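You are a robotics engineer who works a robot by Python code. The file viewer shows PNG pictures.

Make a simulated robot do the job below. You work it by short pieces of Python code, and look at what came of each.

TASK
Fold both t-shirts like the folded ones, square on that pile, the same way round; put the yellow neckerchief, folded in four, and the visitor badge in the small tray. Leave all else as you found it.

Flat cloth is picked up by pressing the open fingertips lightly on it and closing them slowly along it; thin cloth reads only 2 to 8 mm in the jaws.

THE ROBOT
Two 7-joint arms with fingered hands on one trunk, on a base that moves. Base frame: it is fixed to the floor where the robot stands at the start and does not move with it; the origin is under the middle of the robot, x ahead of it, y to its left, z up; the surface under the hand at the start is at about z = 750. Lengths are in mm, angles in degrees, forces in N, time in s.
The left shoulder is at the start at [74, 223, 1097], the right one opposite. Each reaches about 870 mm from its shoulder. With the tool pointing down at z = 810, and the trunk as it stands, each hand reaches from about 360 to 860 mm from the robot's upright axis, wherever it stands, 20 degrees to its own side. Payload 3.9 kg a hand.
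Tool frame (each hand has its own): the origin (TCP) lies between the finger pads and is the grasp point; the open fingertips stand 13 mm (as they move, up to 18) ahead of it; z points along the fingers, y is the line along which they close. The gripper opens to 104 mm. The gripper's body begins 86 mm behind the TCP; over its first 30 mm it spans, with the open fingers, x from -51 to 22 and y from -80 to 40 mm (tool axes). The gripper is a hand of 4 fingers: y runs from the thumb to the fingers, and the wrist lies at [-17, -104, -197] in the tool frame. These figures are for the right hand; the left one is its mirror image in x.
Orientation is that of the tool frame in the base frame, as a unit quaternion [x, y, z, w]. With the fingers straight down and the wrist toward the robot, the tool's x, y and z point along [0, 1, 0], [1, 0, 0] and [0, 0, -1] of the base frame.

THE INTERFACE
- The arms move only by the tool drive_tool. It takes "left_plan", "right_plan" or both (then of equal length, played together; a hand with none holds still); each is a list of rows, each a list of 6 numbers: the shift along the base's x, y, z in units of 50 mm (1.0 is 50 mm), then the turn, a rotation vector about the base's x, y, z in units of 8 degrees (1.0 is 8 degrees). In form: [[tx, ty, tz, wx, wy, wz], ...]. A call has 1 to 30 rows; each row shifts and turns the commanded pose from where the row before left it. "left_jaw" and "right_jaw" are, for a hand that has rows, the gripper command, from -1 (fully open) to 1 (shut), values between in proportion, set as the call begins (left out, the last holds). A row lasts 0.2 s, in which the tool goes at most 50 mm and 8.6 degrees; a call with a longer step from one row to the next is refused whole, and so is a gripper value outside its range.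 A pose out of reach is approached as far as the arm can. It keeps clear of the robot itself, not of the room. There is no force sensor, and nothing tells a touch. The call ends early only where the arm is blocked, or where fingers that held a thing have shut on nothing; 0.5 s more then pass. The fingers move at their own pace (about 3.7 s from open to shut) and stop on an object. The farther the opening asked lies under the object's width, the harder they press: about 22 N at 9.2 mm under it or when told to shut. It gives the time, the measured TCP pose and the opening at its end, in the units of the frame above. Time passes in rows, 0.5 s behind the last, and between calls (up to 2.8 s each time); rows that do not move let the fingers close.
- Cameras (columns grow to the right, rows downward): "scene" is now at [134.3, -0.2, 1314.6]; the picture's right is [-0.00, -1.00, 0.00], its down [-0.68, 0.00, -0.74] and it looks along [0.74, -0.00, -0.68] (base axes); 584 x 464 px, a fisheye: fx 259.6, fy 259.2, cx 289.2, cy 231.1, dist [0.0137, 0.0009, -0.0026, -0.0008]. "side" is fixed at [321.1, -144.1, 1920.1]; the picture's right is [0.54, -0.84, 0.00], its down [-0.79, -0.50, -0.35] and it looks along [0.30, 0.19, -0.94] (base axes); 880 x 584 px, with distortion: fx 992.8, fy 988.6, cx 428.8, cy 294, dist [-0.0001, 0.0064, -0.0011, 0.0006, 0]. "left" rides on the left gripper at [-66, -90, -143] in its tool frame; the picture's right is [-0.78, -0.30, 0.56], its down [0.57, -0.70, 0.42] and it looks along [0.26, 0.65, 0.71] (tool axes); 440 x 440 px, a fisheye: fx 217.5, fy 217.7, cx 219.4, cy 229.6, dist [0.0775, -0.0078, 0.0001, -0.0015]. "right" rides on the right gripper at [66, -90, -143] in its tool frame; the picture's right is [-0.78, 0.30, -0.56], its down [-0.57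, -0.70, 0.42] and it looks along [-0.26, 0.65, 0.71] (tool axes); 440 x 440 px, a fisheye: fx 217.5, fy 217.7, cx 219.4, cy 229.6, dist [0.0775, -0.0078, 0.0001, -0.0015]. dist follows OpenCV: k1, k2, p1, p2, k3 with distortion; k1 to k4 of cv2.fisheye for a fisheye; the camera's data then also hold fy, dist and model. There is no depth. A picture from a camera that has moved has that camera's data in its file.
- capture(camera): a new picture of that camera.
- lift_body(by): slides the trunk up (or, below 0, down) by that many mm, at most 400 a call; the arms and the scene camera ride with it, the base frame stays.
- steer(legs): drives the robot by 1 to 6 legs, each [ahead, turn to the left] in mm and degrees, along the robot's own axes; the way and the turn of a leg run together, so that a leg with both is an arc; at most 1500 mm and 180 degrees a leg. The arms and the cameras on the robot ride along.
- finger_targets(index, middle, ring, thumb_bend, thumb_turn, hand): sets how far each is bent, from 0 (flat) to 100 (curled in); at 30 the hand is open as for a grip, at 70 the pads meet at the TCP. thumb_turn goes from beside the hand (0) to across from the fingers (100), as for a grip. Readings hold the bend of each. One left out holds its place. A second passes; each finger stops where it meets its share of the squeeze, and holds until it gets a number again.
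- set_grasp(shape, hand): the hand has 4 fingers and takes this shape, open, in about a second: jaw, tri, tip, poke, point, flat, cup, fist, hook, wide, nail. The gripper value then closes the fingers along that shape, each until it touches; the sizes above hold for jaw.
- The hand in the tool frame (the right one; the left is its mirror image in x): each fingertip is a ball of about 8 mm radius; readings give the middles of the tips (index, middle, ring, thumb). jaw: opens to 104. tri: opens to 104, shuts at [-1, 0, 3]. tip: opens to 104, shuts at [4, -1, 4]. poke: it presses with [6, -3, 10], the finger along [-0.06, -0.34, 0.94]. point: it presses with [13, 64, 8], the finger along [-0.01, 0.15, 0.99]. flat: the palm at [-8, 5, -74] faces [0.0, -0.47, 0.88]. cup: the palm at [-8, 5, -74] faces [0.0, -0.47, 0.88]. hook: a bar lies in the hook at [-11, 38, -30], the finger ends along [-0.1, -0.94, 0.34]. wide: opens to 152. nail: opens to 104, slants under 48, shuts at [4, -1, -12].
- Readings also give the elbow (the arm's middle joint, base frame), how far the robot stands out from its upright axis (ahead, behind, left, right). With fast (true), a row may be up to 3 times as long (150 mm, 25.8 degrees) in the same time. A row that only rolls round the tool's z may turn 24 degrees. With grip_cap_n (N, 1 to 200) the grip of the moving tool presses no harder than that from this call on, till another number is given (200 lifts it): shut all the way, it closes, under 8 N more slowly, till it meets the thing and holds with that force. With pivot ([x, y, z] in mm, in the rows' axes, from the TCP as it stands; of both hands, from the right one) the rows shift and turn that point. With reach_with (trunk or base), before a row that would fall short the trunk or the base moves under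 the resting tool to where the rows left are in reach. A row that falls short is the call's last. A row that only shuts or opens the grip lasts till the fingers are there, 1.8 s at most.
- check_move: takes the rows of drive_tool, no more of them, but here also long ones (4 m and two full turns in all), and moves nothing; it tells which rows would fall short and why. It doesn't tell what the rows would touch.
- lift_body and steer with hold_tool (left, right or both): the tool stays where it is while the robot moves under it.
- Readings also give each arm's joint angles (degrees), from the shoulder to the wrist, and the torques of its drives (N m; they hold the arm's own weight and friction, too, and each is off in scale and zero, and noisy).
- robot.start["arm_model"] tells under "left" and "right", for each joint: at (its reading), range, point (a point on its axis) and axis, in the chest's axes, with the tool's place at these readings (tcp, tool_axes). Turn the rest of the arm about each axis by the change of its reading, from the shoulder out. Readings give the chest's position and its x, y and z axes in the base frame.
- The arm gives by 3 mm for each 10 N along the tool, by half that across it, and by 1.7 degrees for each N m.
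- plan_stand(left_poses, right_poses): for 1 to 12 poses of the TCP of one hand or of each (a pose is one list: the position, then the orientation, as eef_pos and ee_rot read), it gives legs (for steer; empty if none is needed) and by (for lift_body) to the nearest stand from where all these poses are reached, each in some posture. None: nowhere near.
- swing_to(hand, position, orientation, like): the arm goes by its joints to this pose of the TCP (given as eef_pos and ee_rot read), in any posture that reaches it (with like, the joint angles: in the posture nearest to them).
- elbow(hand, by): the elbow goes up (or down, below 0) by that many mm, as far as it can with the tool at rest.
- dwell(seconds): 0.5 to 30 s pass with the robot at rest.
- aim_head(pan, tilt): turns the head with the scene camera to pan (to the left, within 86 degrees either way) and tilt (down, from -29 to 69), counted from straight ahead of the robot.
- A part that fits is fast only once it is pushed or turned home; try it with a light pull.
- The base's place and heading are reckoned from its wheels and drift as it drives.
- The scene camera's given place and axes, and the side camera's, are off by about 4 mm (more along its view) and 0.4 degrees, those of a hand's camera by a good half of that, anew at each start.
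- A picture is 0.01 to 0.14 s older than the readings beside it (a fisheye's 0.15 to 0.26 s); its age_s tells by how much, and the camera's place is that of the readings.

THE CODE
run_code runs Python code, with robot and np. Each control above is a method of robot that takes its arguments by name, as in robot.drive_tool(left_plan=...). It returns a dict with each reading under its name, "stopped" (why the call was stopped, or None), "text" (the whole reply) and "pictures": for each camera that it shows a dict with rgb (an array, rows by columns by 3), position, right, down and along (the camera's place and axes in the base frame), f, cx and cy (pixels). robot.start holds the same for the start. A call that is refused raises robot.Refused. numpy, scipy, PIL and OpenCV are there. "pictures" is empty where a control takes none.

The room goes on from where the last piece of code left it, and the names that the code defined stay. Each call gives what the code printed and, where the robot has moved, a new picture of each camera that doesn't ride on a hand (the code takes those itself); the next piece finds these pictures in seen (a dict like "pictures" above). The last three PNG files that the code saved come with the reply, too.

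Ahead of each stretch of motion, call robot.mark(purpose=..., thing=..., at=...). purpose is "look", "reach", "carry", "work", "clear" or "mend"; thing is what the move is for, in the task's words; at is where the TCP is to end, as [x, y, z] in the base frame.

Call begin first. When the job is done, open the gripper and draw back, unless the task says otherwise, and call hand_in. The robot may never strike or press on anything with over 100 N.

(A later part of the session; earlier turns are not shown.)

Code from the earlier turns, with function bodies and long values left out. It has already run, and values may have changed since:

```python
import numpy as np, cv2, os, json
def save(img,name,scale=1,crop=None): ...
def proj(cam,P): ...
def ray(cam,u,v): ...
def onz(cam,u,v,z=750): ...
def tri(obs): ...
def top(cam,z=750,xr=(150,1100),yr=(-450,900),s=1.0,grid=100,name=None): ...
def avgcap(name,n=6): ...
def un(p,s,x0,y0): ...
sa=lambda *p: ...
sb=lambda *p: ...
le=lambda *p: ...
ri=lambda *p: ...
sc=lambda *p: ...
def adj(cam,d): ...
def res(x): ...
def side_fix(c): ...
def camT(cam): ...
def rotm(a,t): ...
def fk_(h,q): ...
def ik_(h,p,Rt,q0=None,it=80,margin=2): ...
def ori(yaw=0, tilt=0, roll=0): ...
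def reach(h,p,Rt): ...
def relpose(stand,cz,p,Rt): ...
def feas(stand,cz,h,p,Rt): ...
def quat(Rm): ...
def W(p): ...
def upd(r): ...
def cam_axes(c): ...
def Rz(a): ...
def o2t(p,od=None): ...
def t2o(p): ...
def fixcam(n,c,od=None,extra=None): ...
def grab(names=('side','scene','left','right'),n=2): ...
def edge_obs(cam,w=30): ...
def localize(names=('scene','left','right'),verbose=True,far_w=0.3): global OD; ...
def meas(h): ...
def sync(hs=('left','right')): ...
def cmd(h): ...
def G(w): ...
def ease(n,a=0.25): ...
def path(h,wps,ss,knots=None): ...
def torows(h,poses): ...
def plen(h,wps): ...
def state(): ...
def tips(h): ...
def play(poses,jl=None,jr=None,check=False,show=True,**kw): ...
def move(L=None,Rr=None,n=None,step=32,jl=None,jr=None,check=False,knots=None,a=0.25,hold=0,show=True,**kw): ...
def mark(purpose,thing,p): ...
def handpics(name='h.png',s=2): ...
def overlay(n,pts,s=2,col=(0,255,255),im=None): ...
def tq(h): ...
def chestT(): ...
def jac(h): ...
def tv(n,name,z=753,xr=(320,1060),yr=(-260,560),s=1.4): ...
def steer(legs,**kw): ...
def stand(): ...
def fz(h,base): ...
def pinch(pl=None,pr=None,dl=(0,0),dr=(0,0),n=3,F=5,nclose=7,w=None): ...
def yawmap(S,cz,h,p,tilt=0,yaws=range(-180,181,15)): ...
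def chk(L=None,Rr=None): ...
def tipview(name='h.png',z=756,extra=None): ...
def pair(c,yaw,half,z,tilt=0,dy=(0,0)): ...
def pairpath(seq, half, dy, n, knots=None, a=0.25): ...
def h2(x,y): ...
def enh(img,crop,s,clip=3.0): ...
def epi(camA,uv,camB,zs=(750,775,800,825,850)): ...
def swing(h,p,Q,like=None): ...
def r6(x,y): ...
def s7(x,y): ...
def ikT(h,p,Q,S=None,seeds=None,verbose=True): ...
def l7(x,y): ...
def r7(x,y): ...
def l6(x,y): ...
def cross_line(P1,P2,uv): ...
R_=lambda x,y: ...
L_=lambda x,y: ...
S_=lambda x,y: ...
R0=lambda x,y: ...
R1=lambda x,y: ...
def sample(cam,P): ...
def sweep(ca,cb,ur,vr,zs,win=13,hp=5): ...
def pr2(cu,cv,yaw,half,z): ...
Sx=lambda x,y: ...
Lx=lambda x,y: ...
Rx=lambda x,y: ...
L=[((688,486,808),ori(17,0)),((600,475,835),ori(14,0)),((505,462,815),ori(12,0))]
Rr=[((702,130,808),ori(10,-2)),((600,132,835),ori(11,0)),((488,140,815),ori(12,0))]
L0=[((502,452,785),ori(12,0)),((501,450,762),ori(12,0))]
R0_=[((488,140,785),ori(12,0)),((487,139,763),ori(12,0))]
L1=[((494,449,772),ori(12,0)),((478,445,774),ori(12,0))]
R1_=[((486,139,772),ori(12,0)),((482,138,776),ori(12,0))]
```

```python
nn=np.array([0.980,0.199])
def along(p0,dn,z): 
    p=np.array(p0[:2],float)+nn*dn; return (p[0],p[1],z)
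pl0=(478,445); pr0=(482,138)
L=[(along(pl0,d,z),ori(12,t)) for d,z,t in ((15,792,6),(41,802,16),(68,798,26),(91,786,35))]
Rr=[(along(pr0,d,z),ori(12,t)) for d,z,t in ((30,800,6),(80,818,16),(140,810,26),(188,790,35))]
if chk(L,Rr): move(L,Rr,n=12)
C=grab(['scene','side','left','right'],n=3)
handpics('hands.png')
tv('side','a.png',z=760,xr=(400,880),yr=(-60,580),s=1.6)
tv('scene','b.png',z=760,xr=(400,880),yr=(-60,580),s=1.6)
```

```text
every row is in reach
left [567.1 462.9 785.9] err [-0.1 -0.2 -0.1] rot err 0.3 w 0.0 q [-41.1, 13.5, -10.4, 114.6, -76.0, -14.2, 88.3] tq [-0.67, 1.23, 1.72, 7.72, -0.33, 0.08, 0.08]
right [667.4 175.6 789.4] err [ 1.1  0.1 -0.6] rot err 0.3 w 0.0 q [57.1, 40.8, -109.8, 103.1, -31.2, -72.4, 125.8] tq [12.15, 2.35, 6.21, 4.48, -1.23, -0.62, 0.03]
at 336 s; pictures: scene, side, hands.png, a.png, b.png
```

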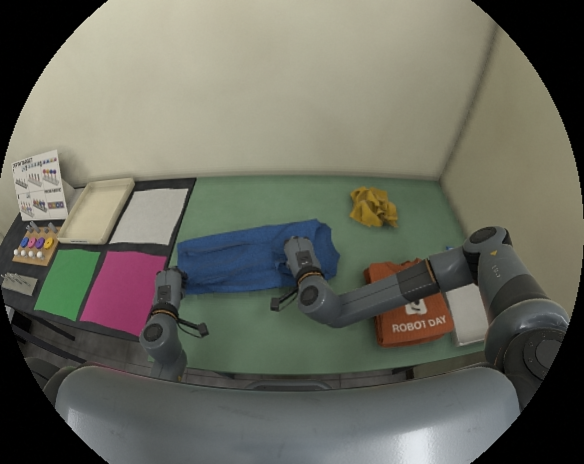

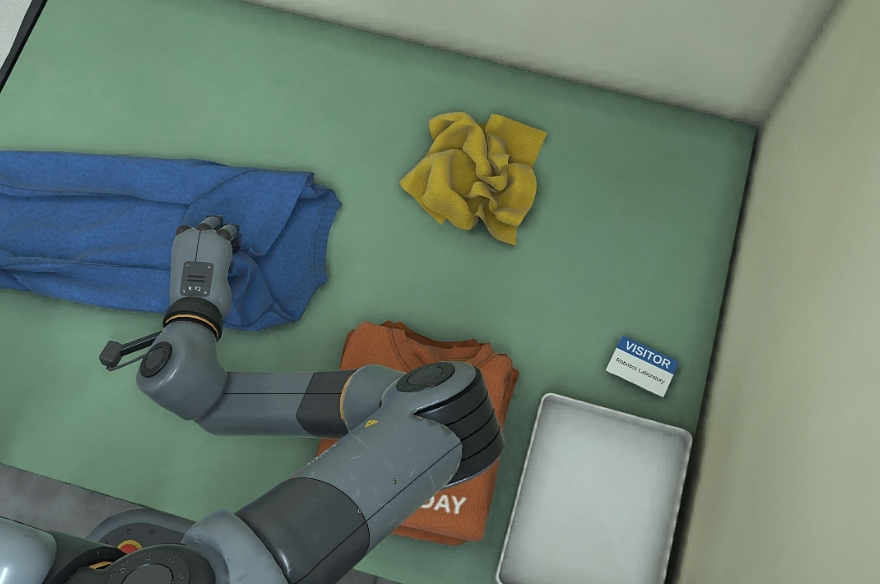

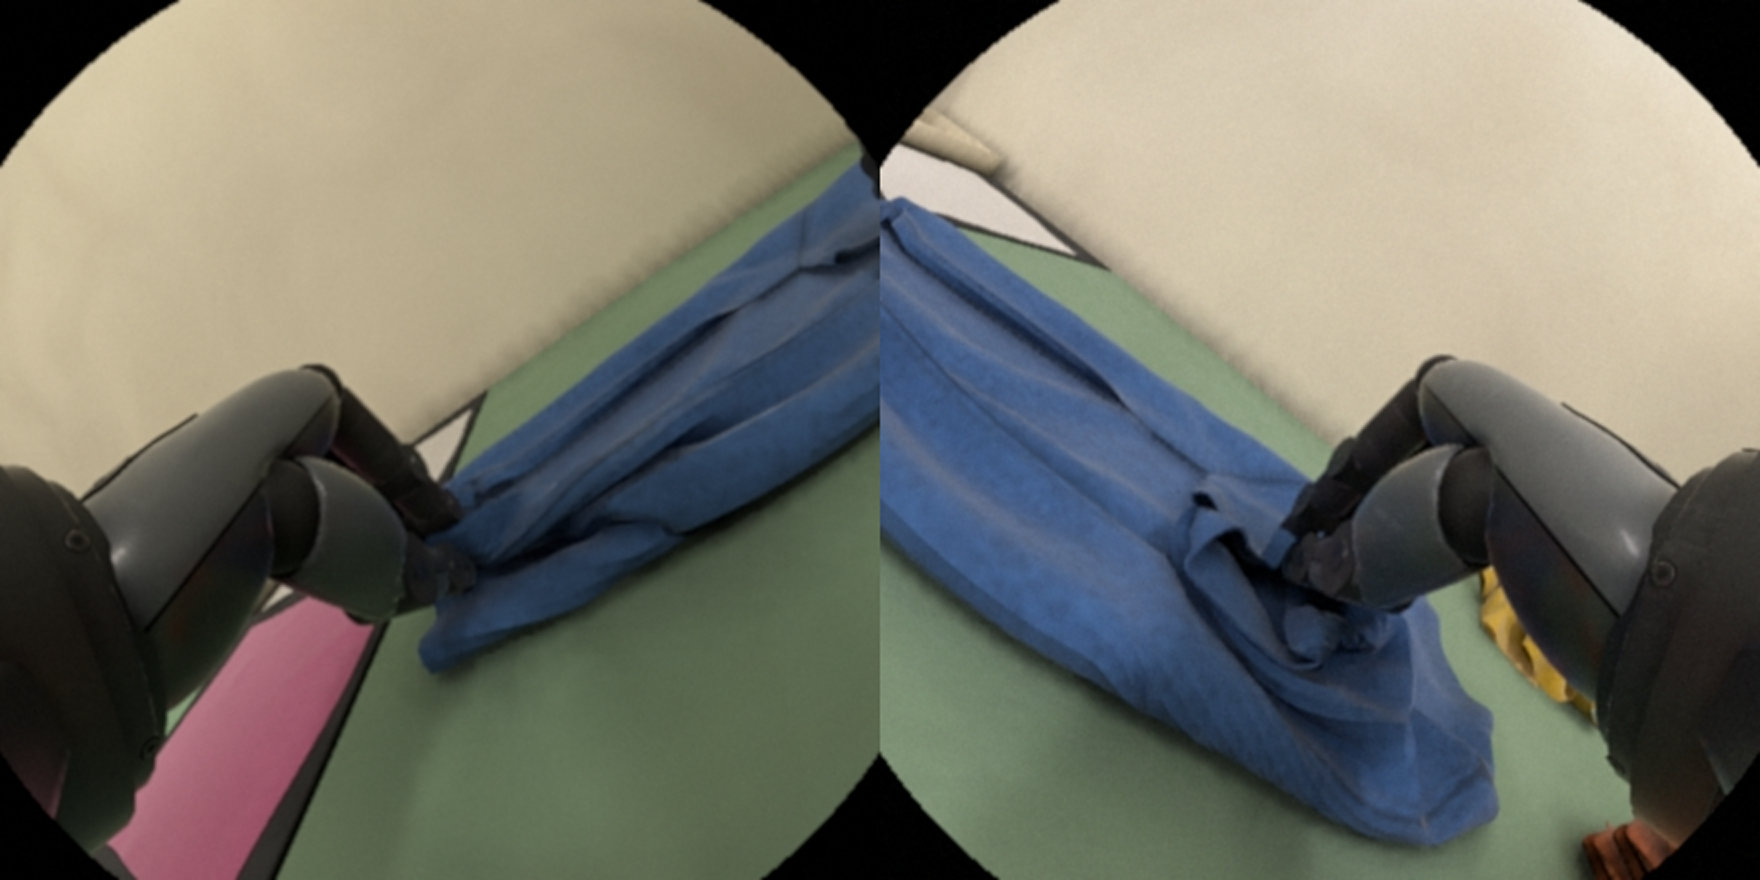

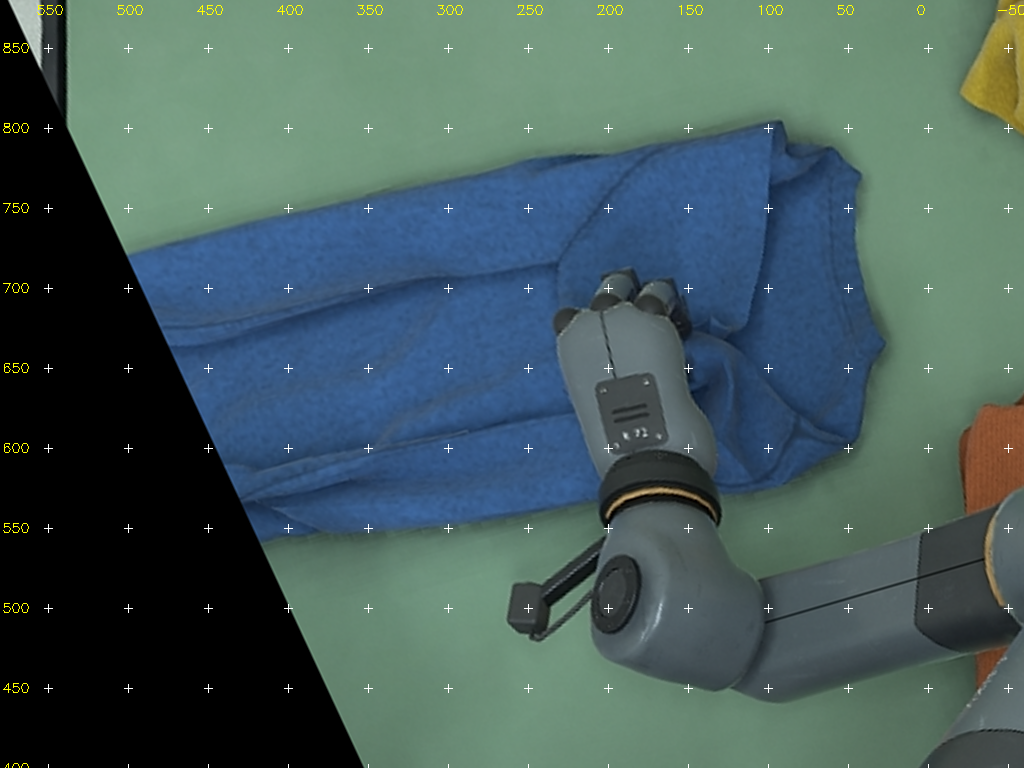

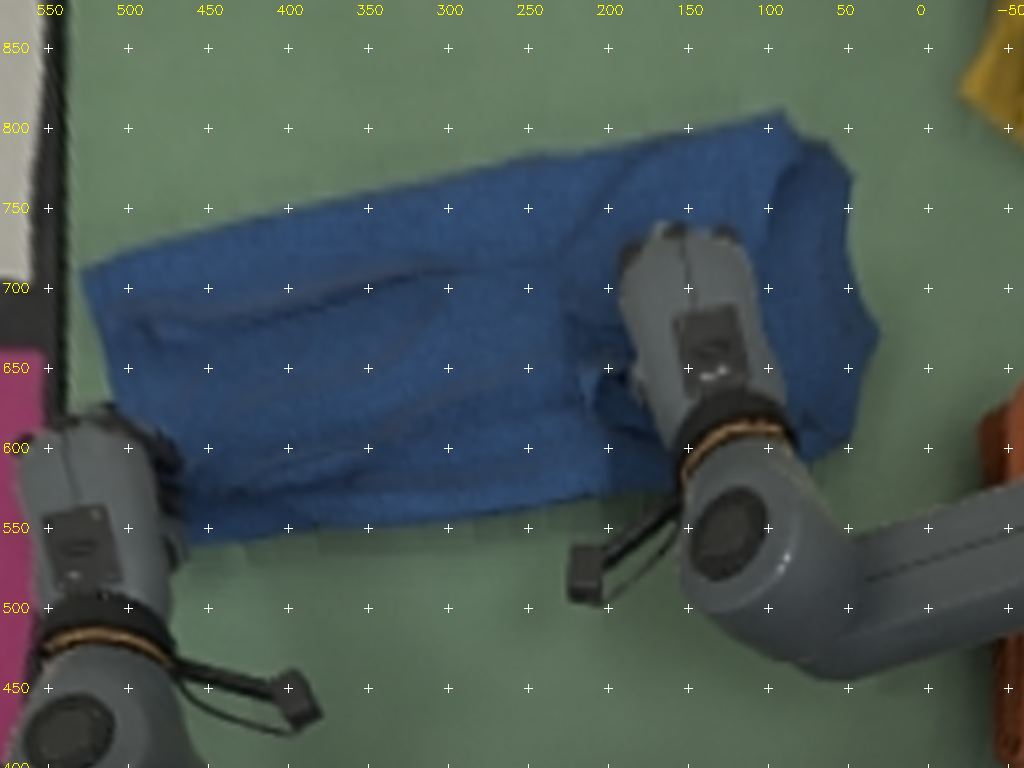

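```python
move([((569,464,784),ori(12,35))],[((708,172,793),ori(12,33))],n=5)
C=grab(['scene','side','left','right'],n=3)
handpics('hands.png')
tv('side','a.png',z=760,xr=(450,880),yr=(-60,580),s=1.6)
tv('scene','b.png',z=760,xr=(450,880),yr=(-60,580),s=1.6)
```

```text
left [568.9 463.5 783.7] err [-0.1 -0.5 -0.3] rot err 0.2 w 0.0 q [-40.8, 13.1, -10.0, 113.8, -77.0, -13.6, 89.1] tq [-0.73, 1.34, 1.42, 8.14, -0.3, -0.06, 0.07]
right [708.9 171.2 792.7] err [ 0.9 -0.8 -0.3] rot err 0.3 w 0.0 q [60.0, 41.0, -108.2, 98.6, -27.2, -65.6, 125.8] tq [12.22, 2.73, 6.65, 3.55, -1.19, -0.68, 0.16]
at 338 s; pictures: scene, side, hands.png, a.png, b.png
```

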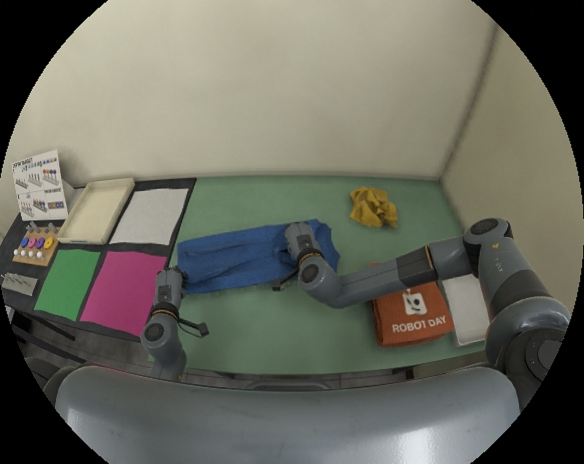

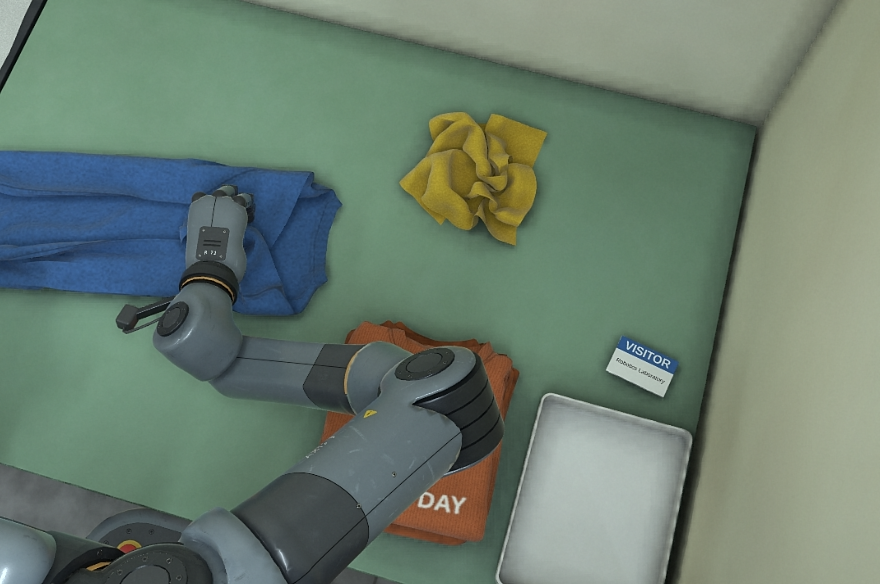

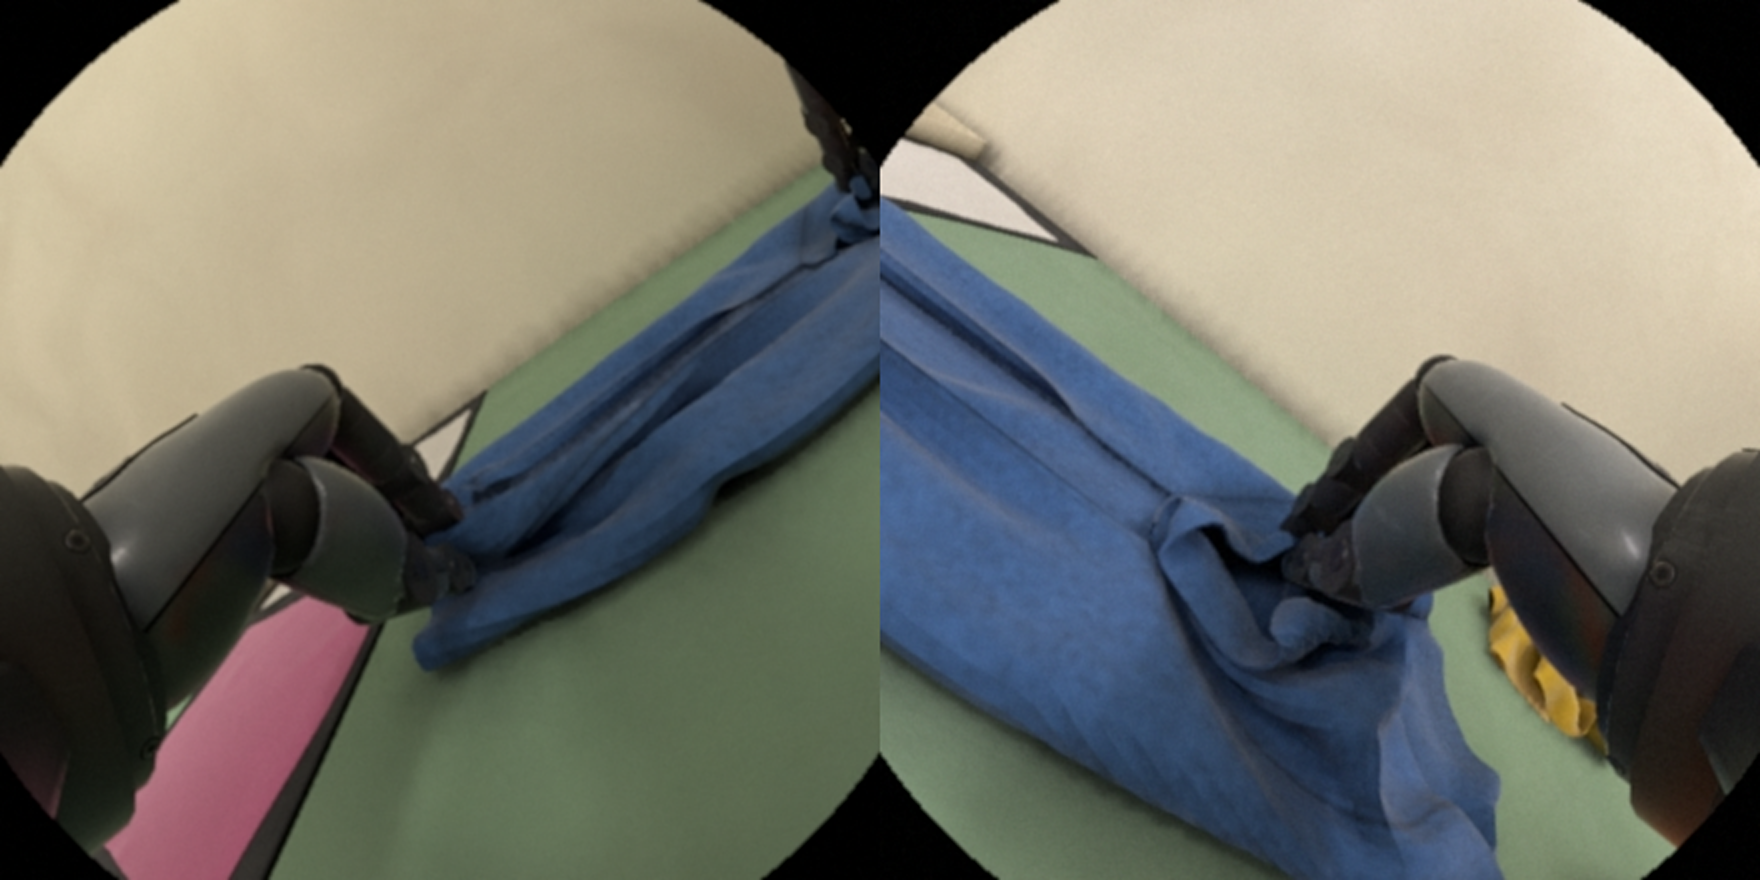

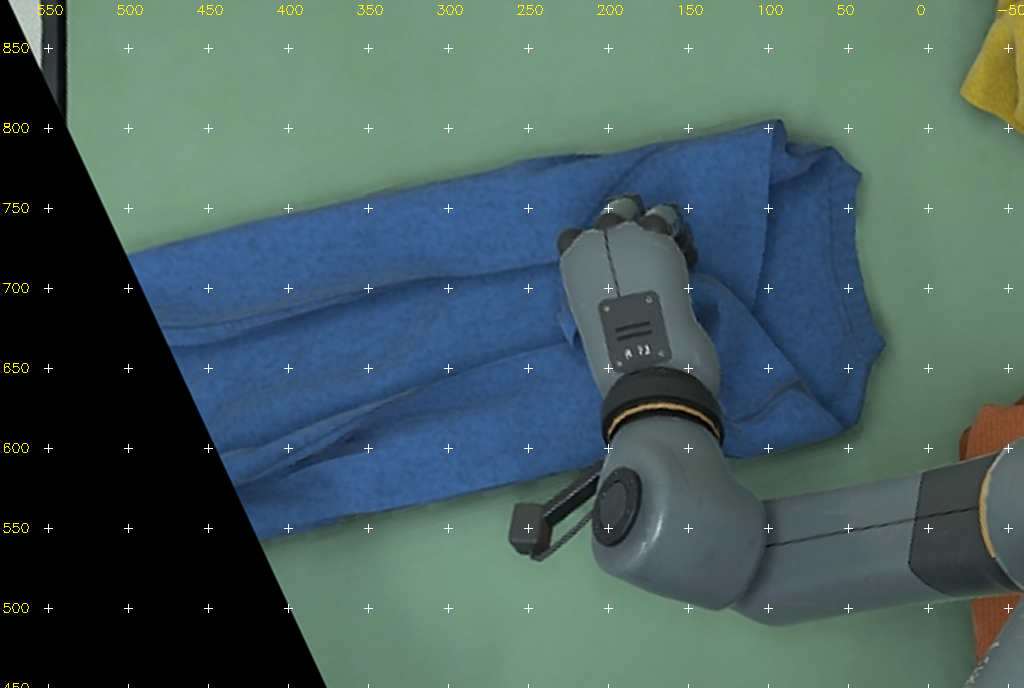

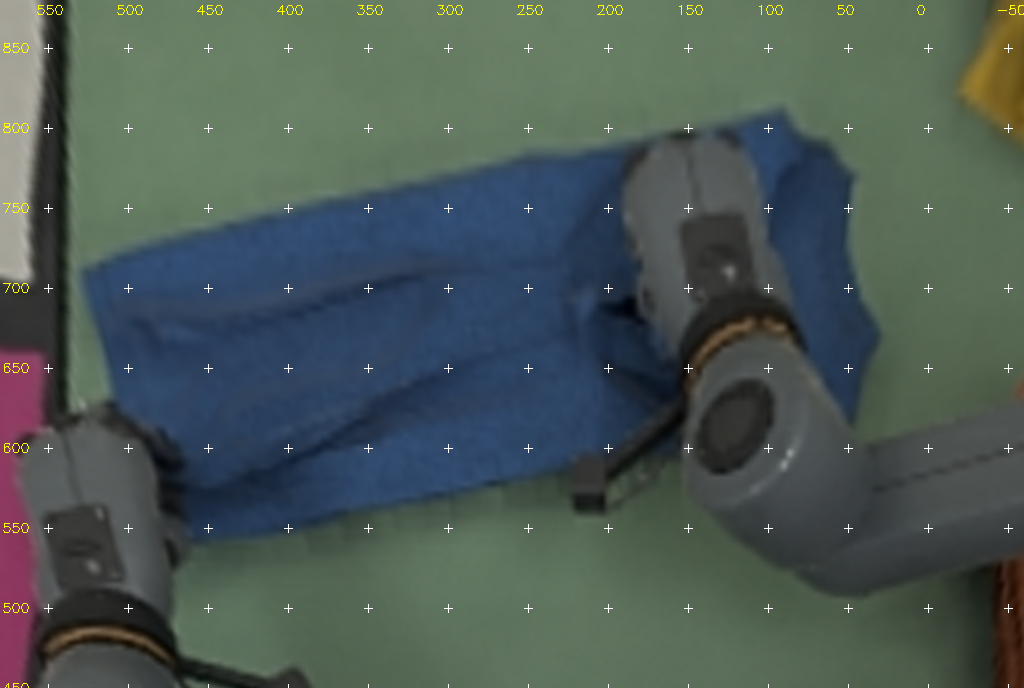

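```python
mark('clear','blue t-shirt',(745,178,830))
move([((571,464,787),ori(12,35))],[((710,172,798),ori(12,33))],n=2,jl=G(38),jr=G(38),hold=3,show=False)
L=[((600,470,787),ori(12,35)),((622,474,789),ori(12,34)),((640,468,835),ori(5,25))]
Rr=[((735,177,798),ori(12,33)),((757,181,800),ori(12,32)),((760,165,845),ori(18,22))]
if chk(L,Rr): move(L,Rr,n=9)
C=grab(['scene','side','left','right'],n=3)
handpics('hands.png')
tv('side','a.png',z=760,xr=(450,880),yr=(-60,580),s=1.6)
tv('scene','b.png',z=760,xr=(450,880),yr=(-60,580),s=1.6)
```

```text
every row is in reach
left [640.  468.  834.5] err [ 0.   0.  -0.5] rot err 0.2 w 38.5 q [-21.3, 44.2, -20.0, 123.1, -21.5, -39.7, 62.7] tq [4.94, 4.92, 4.69, 7.39, -1.17, 0.45, 0.03]
right [760.5 164.8 845. ] err [ 0.5 -0.2  0. ] rot err 0.4 w 38.2 q [72.5, 48.1, -106.5, 101.5, -7.3, -46.4, 114.9] tq [14.31, 3.3, 8.04, 1.85, -1.05, -0.35, 0.12]
at 341 s; pictures: scene, side, hands.png, a.png, b.png
```

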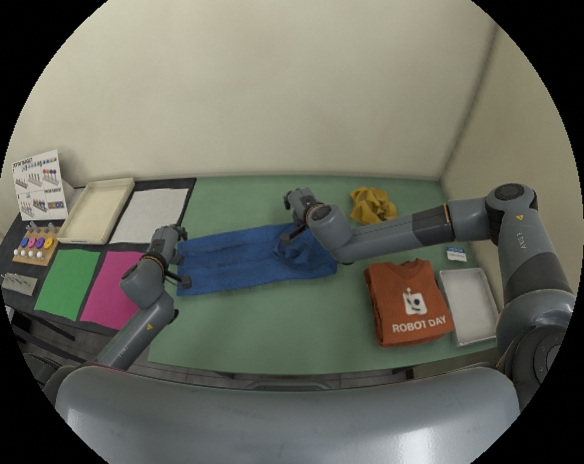

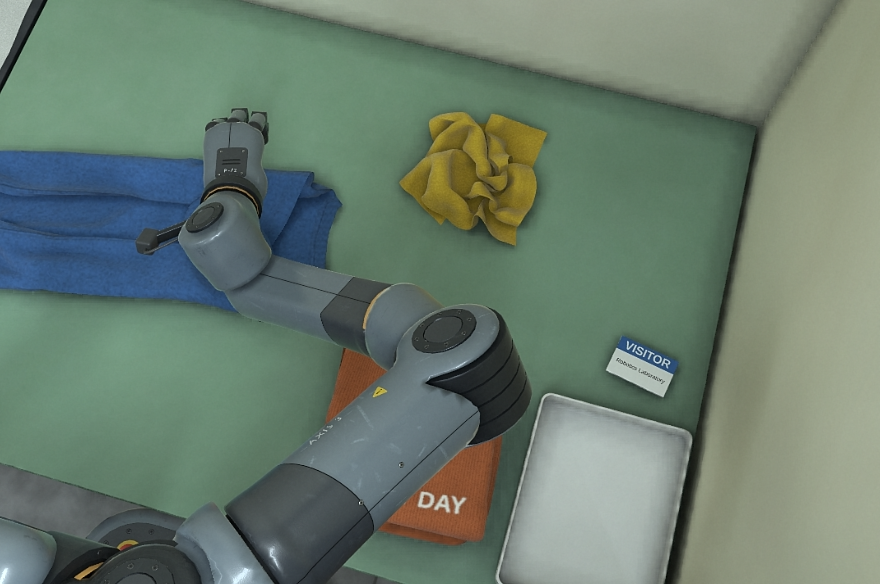

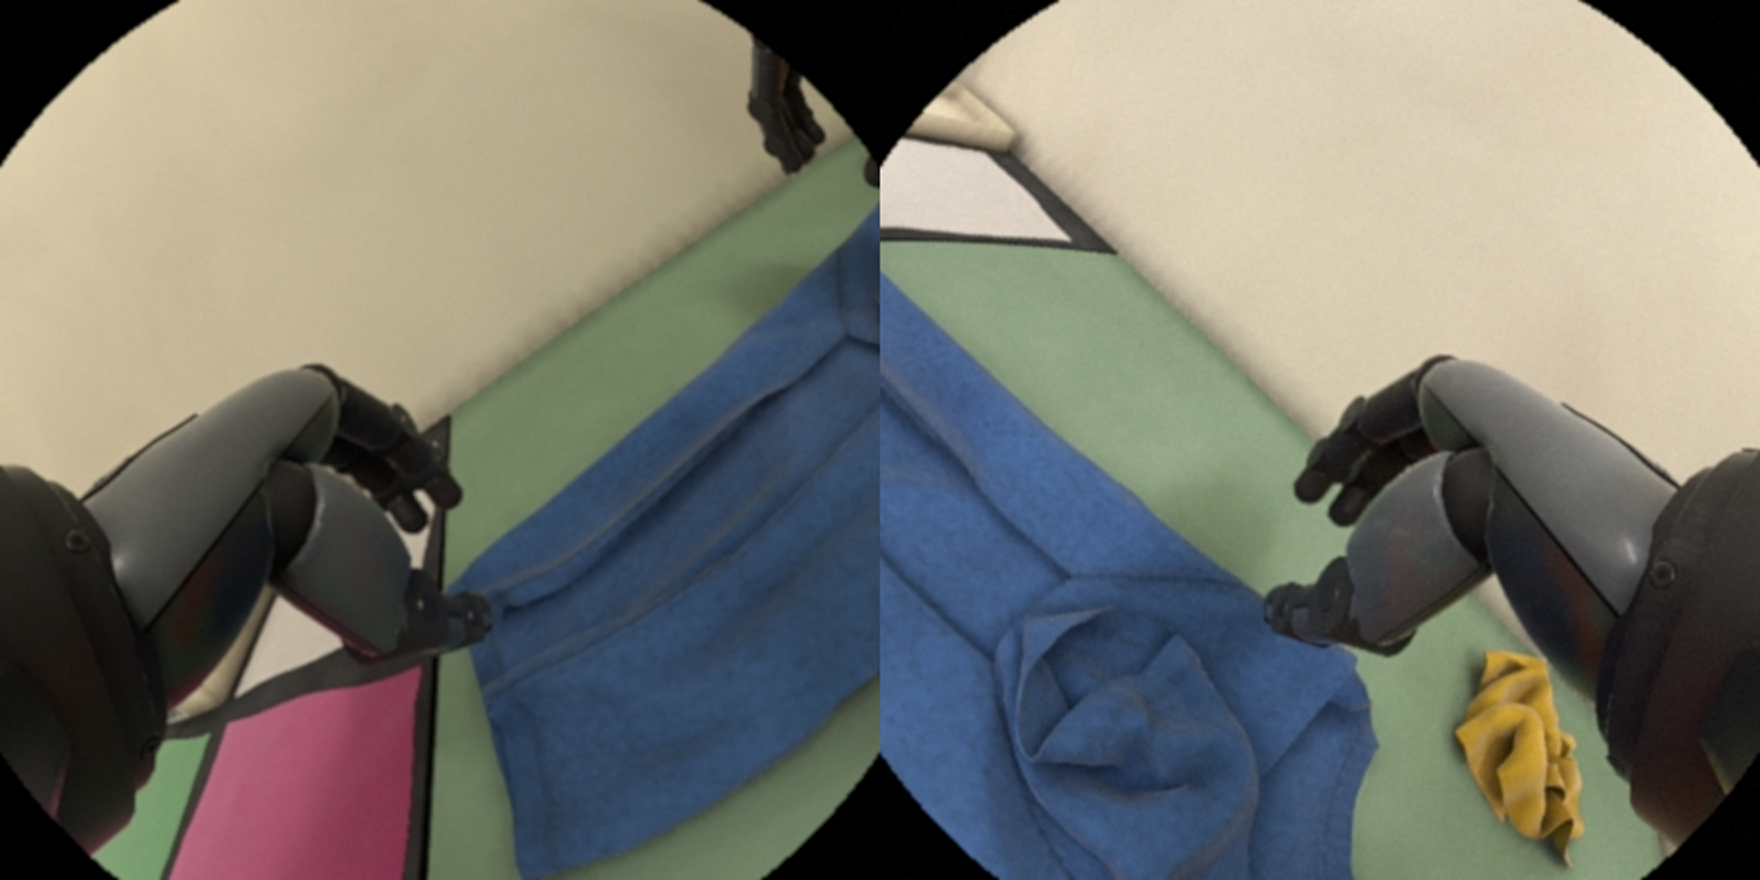

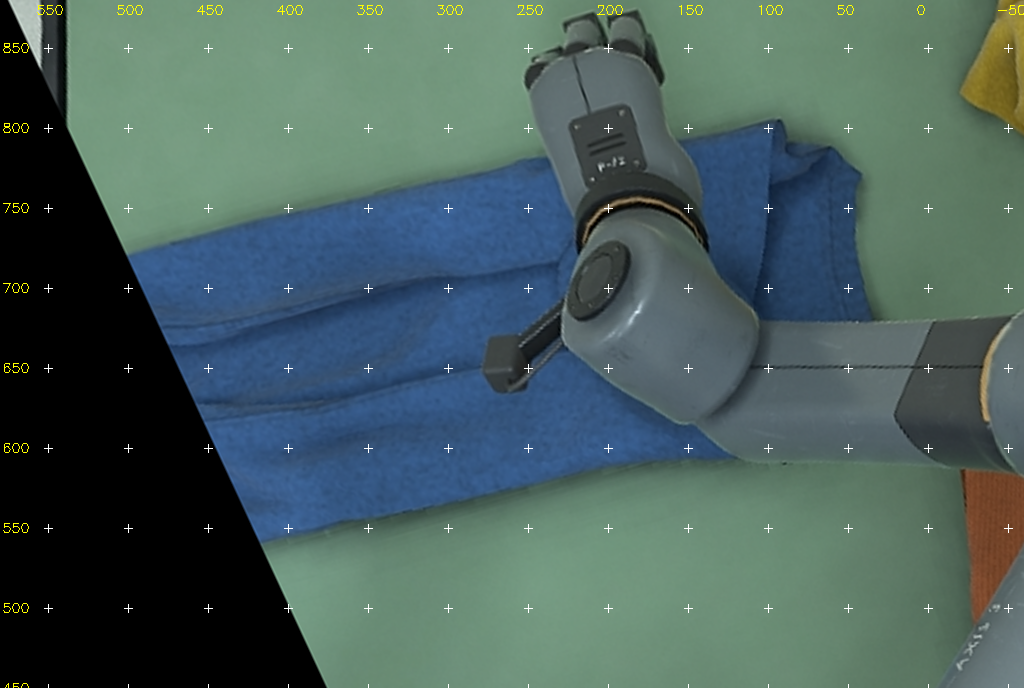

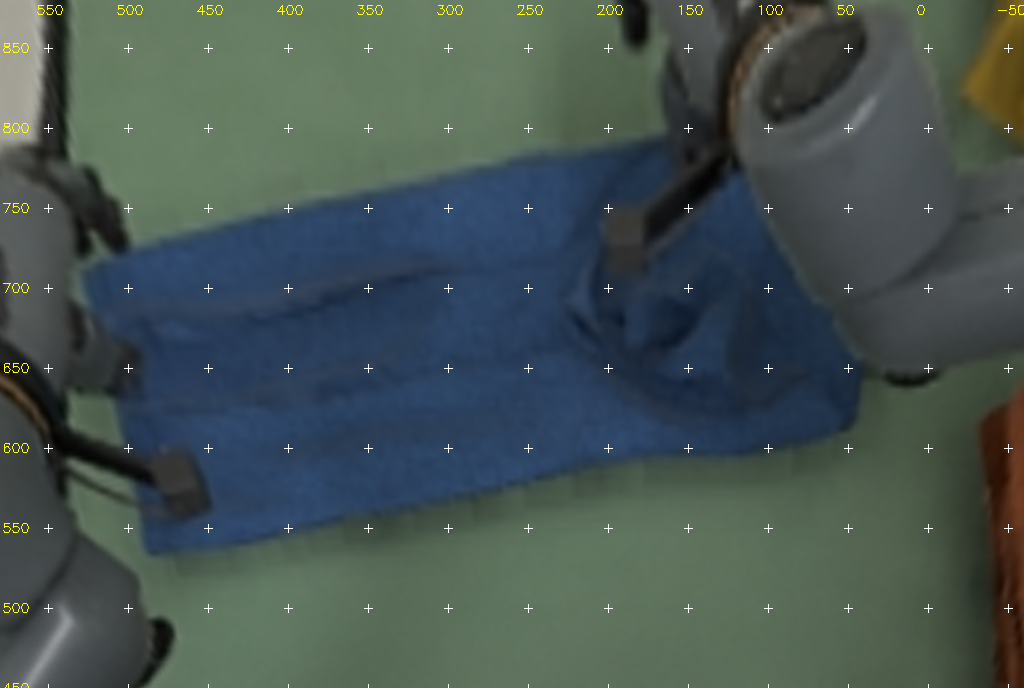

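```python
C=grab(['scene','side','left','right'],n=8)
save(enh(C['right']['rgb'],(30,260,260,440),6),'r.png')
save(enh(C['scene']['rgb'],(255,215,345,290),12),'sc.png')
tv('right','a.png',z=778,xr=(580,800),yr=(60,280),s=4)
```

```text
at 341 s; pictures: r.png, sc.png, a.png
```

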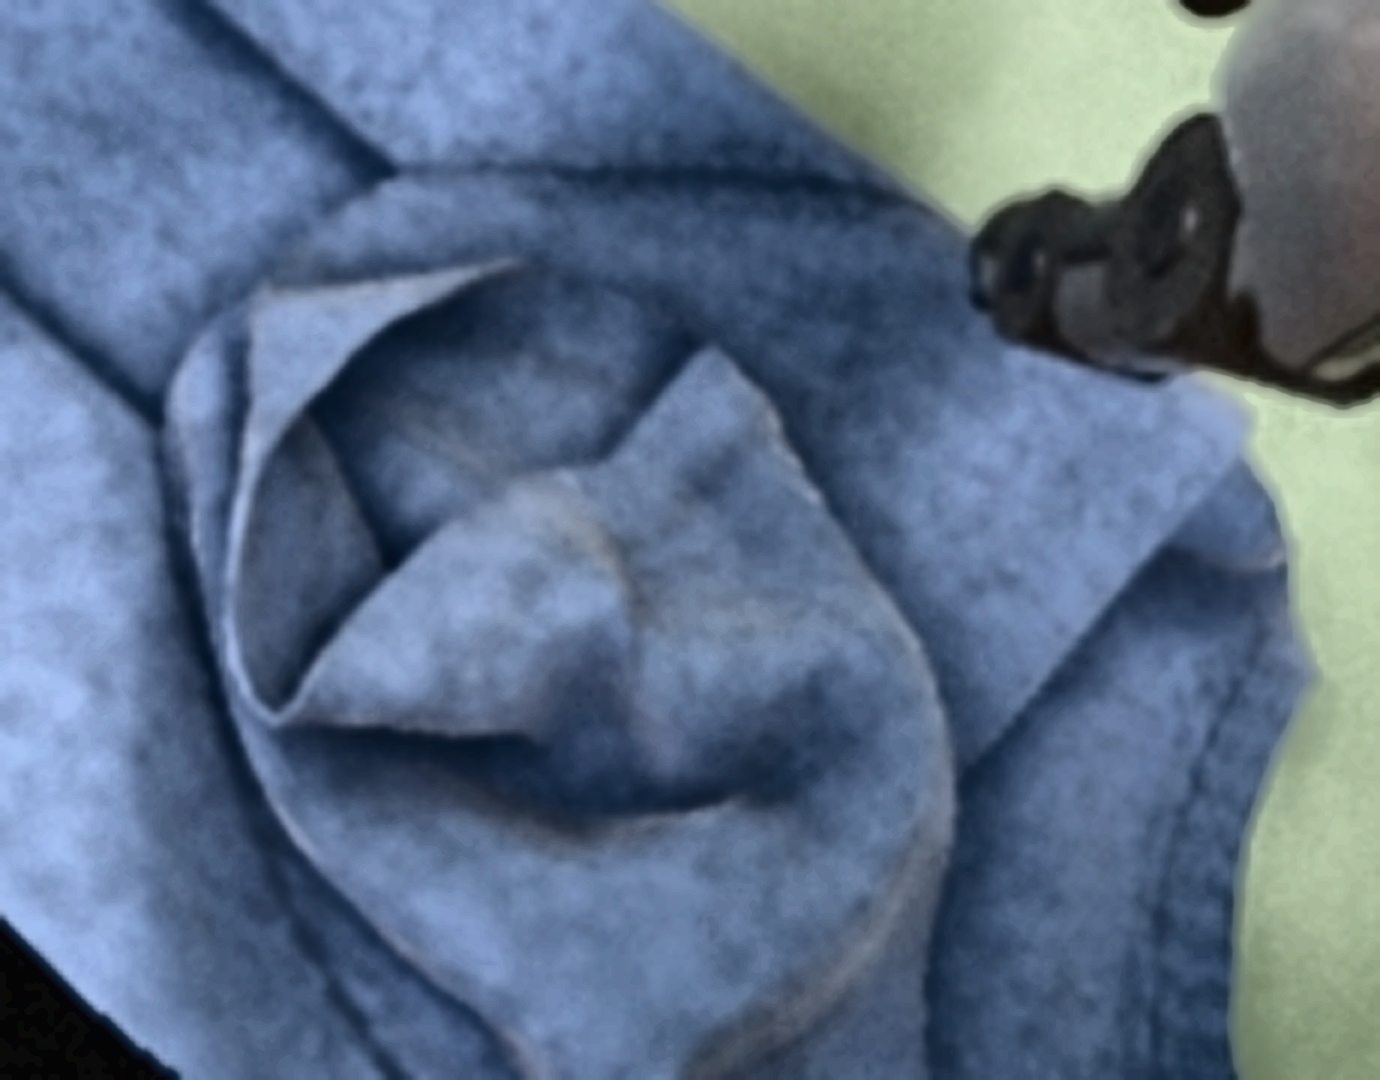

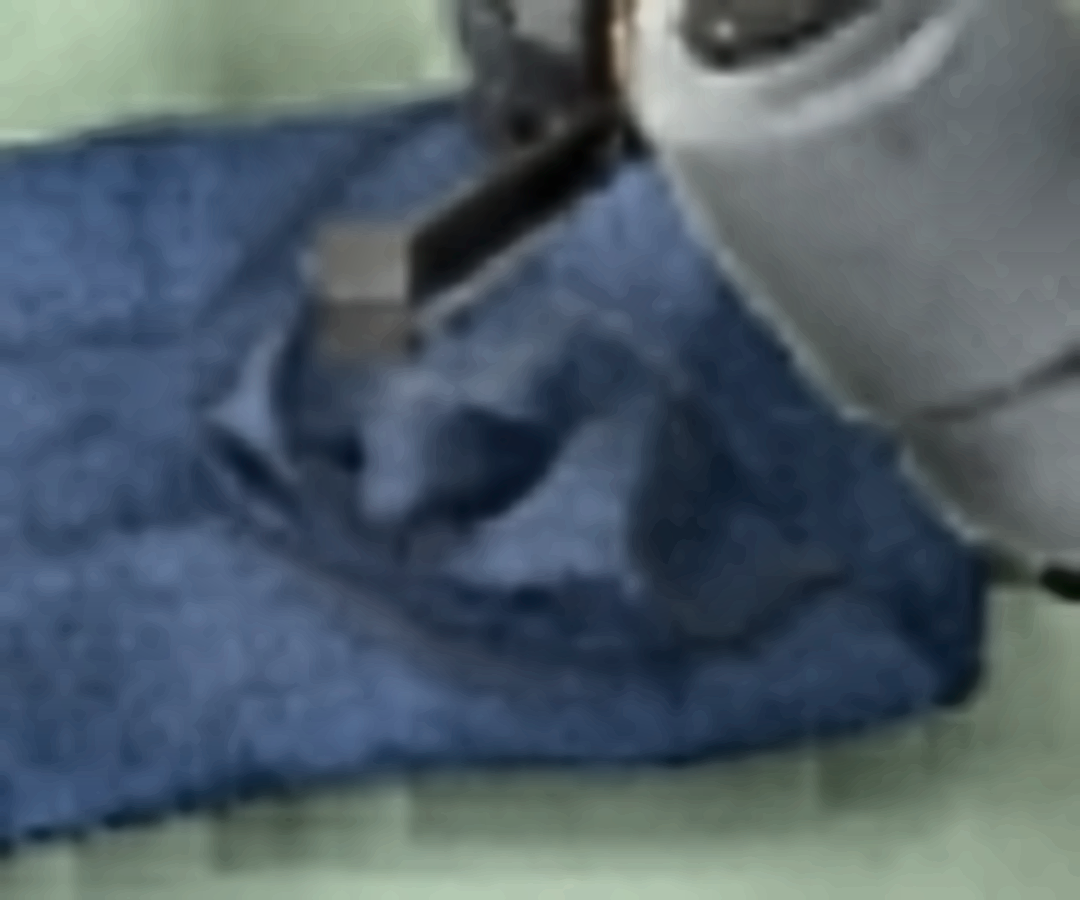

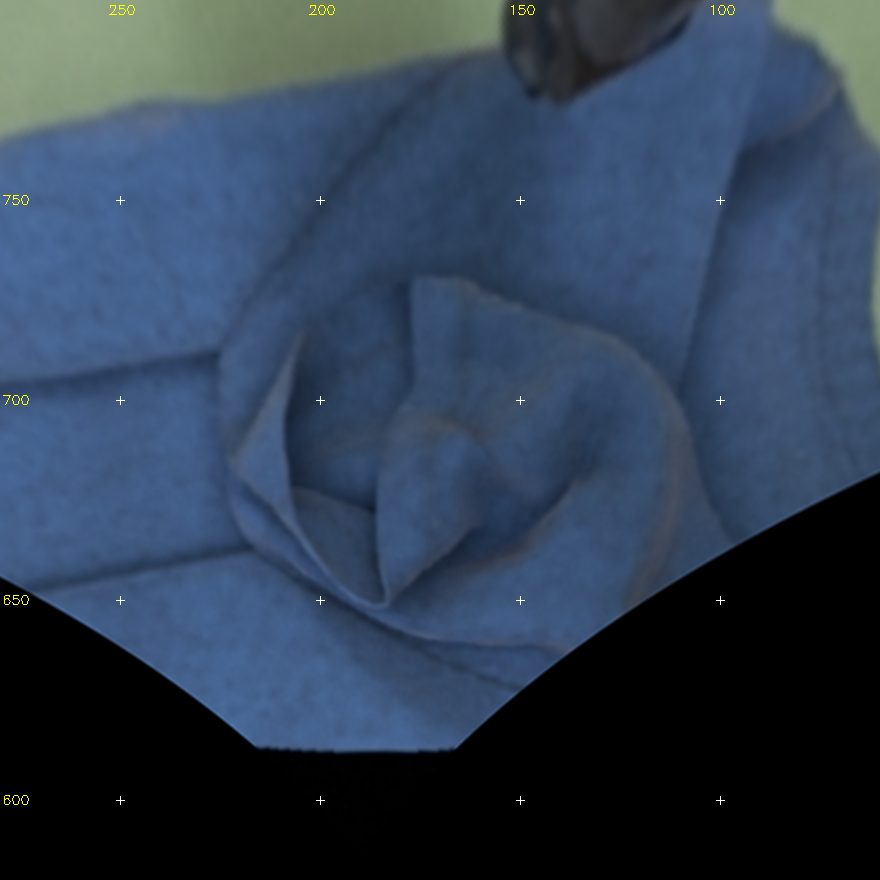

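```python
mark('work','blue t-shirt, smooth the sleeve',(725,200,790))
Rr=[((690,170,850),ori(16,5)),((615,178,835),ori(12,-12)),((600,183,797),ori(12,-15)),((615,186,790),ori(12,-15)),((675,194,790),ori(12,-15)),((728,202,791),ori(12,-15)),((735,190,830),ori(18,-10))]
if chk(None,Rr): move(None,Rr,n=20,jr=G(30),knots=[0,2.3,4.6,6.3,7.3,11,14.5,16.5])
C=grab(['scene','side','left','right'],n=4)
handpics('hands.png')
tv('right','a.png',z=772,xr=(560,820),yr=(40,300),s=3.5)
tv('scene','b.png',z=760,xr=(450,880),yr=(-60,580),s=1.6)
```

```text
every row is in reach
left [640.3 467.2 834.7] err [ 0.3 -0.8 -0.3] rot err 0.2 w 38.5 q [-21.3, 44.0, -20.1, 123.0, -21.8, -39.6, 62.8] tq [4.32, 5.3, 5.02, 6.91, -1.05, 0.44, 0.04]
right [735.4 189.4 829.5] err [ 0.4 -0.6 -0.5] rot err 0.3 w 29.5 q [87.5, 37.2, -107.4, 95.9, 57.8, -45.1, 78.2] tq [16.66, 3.44, 7.68, -0.26, -1.1, 0.23, 0.03]
at 346 s; pictures: scene, side, hands.png, a.png, b.png
```

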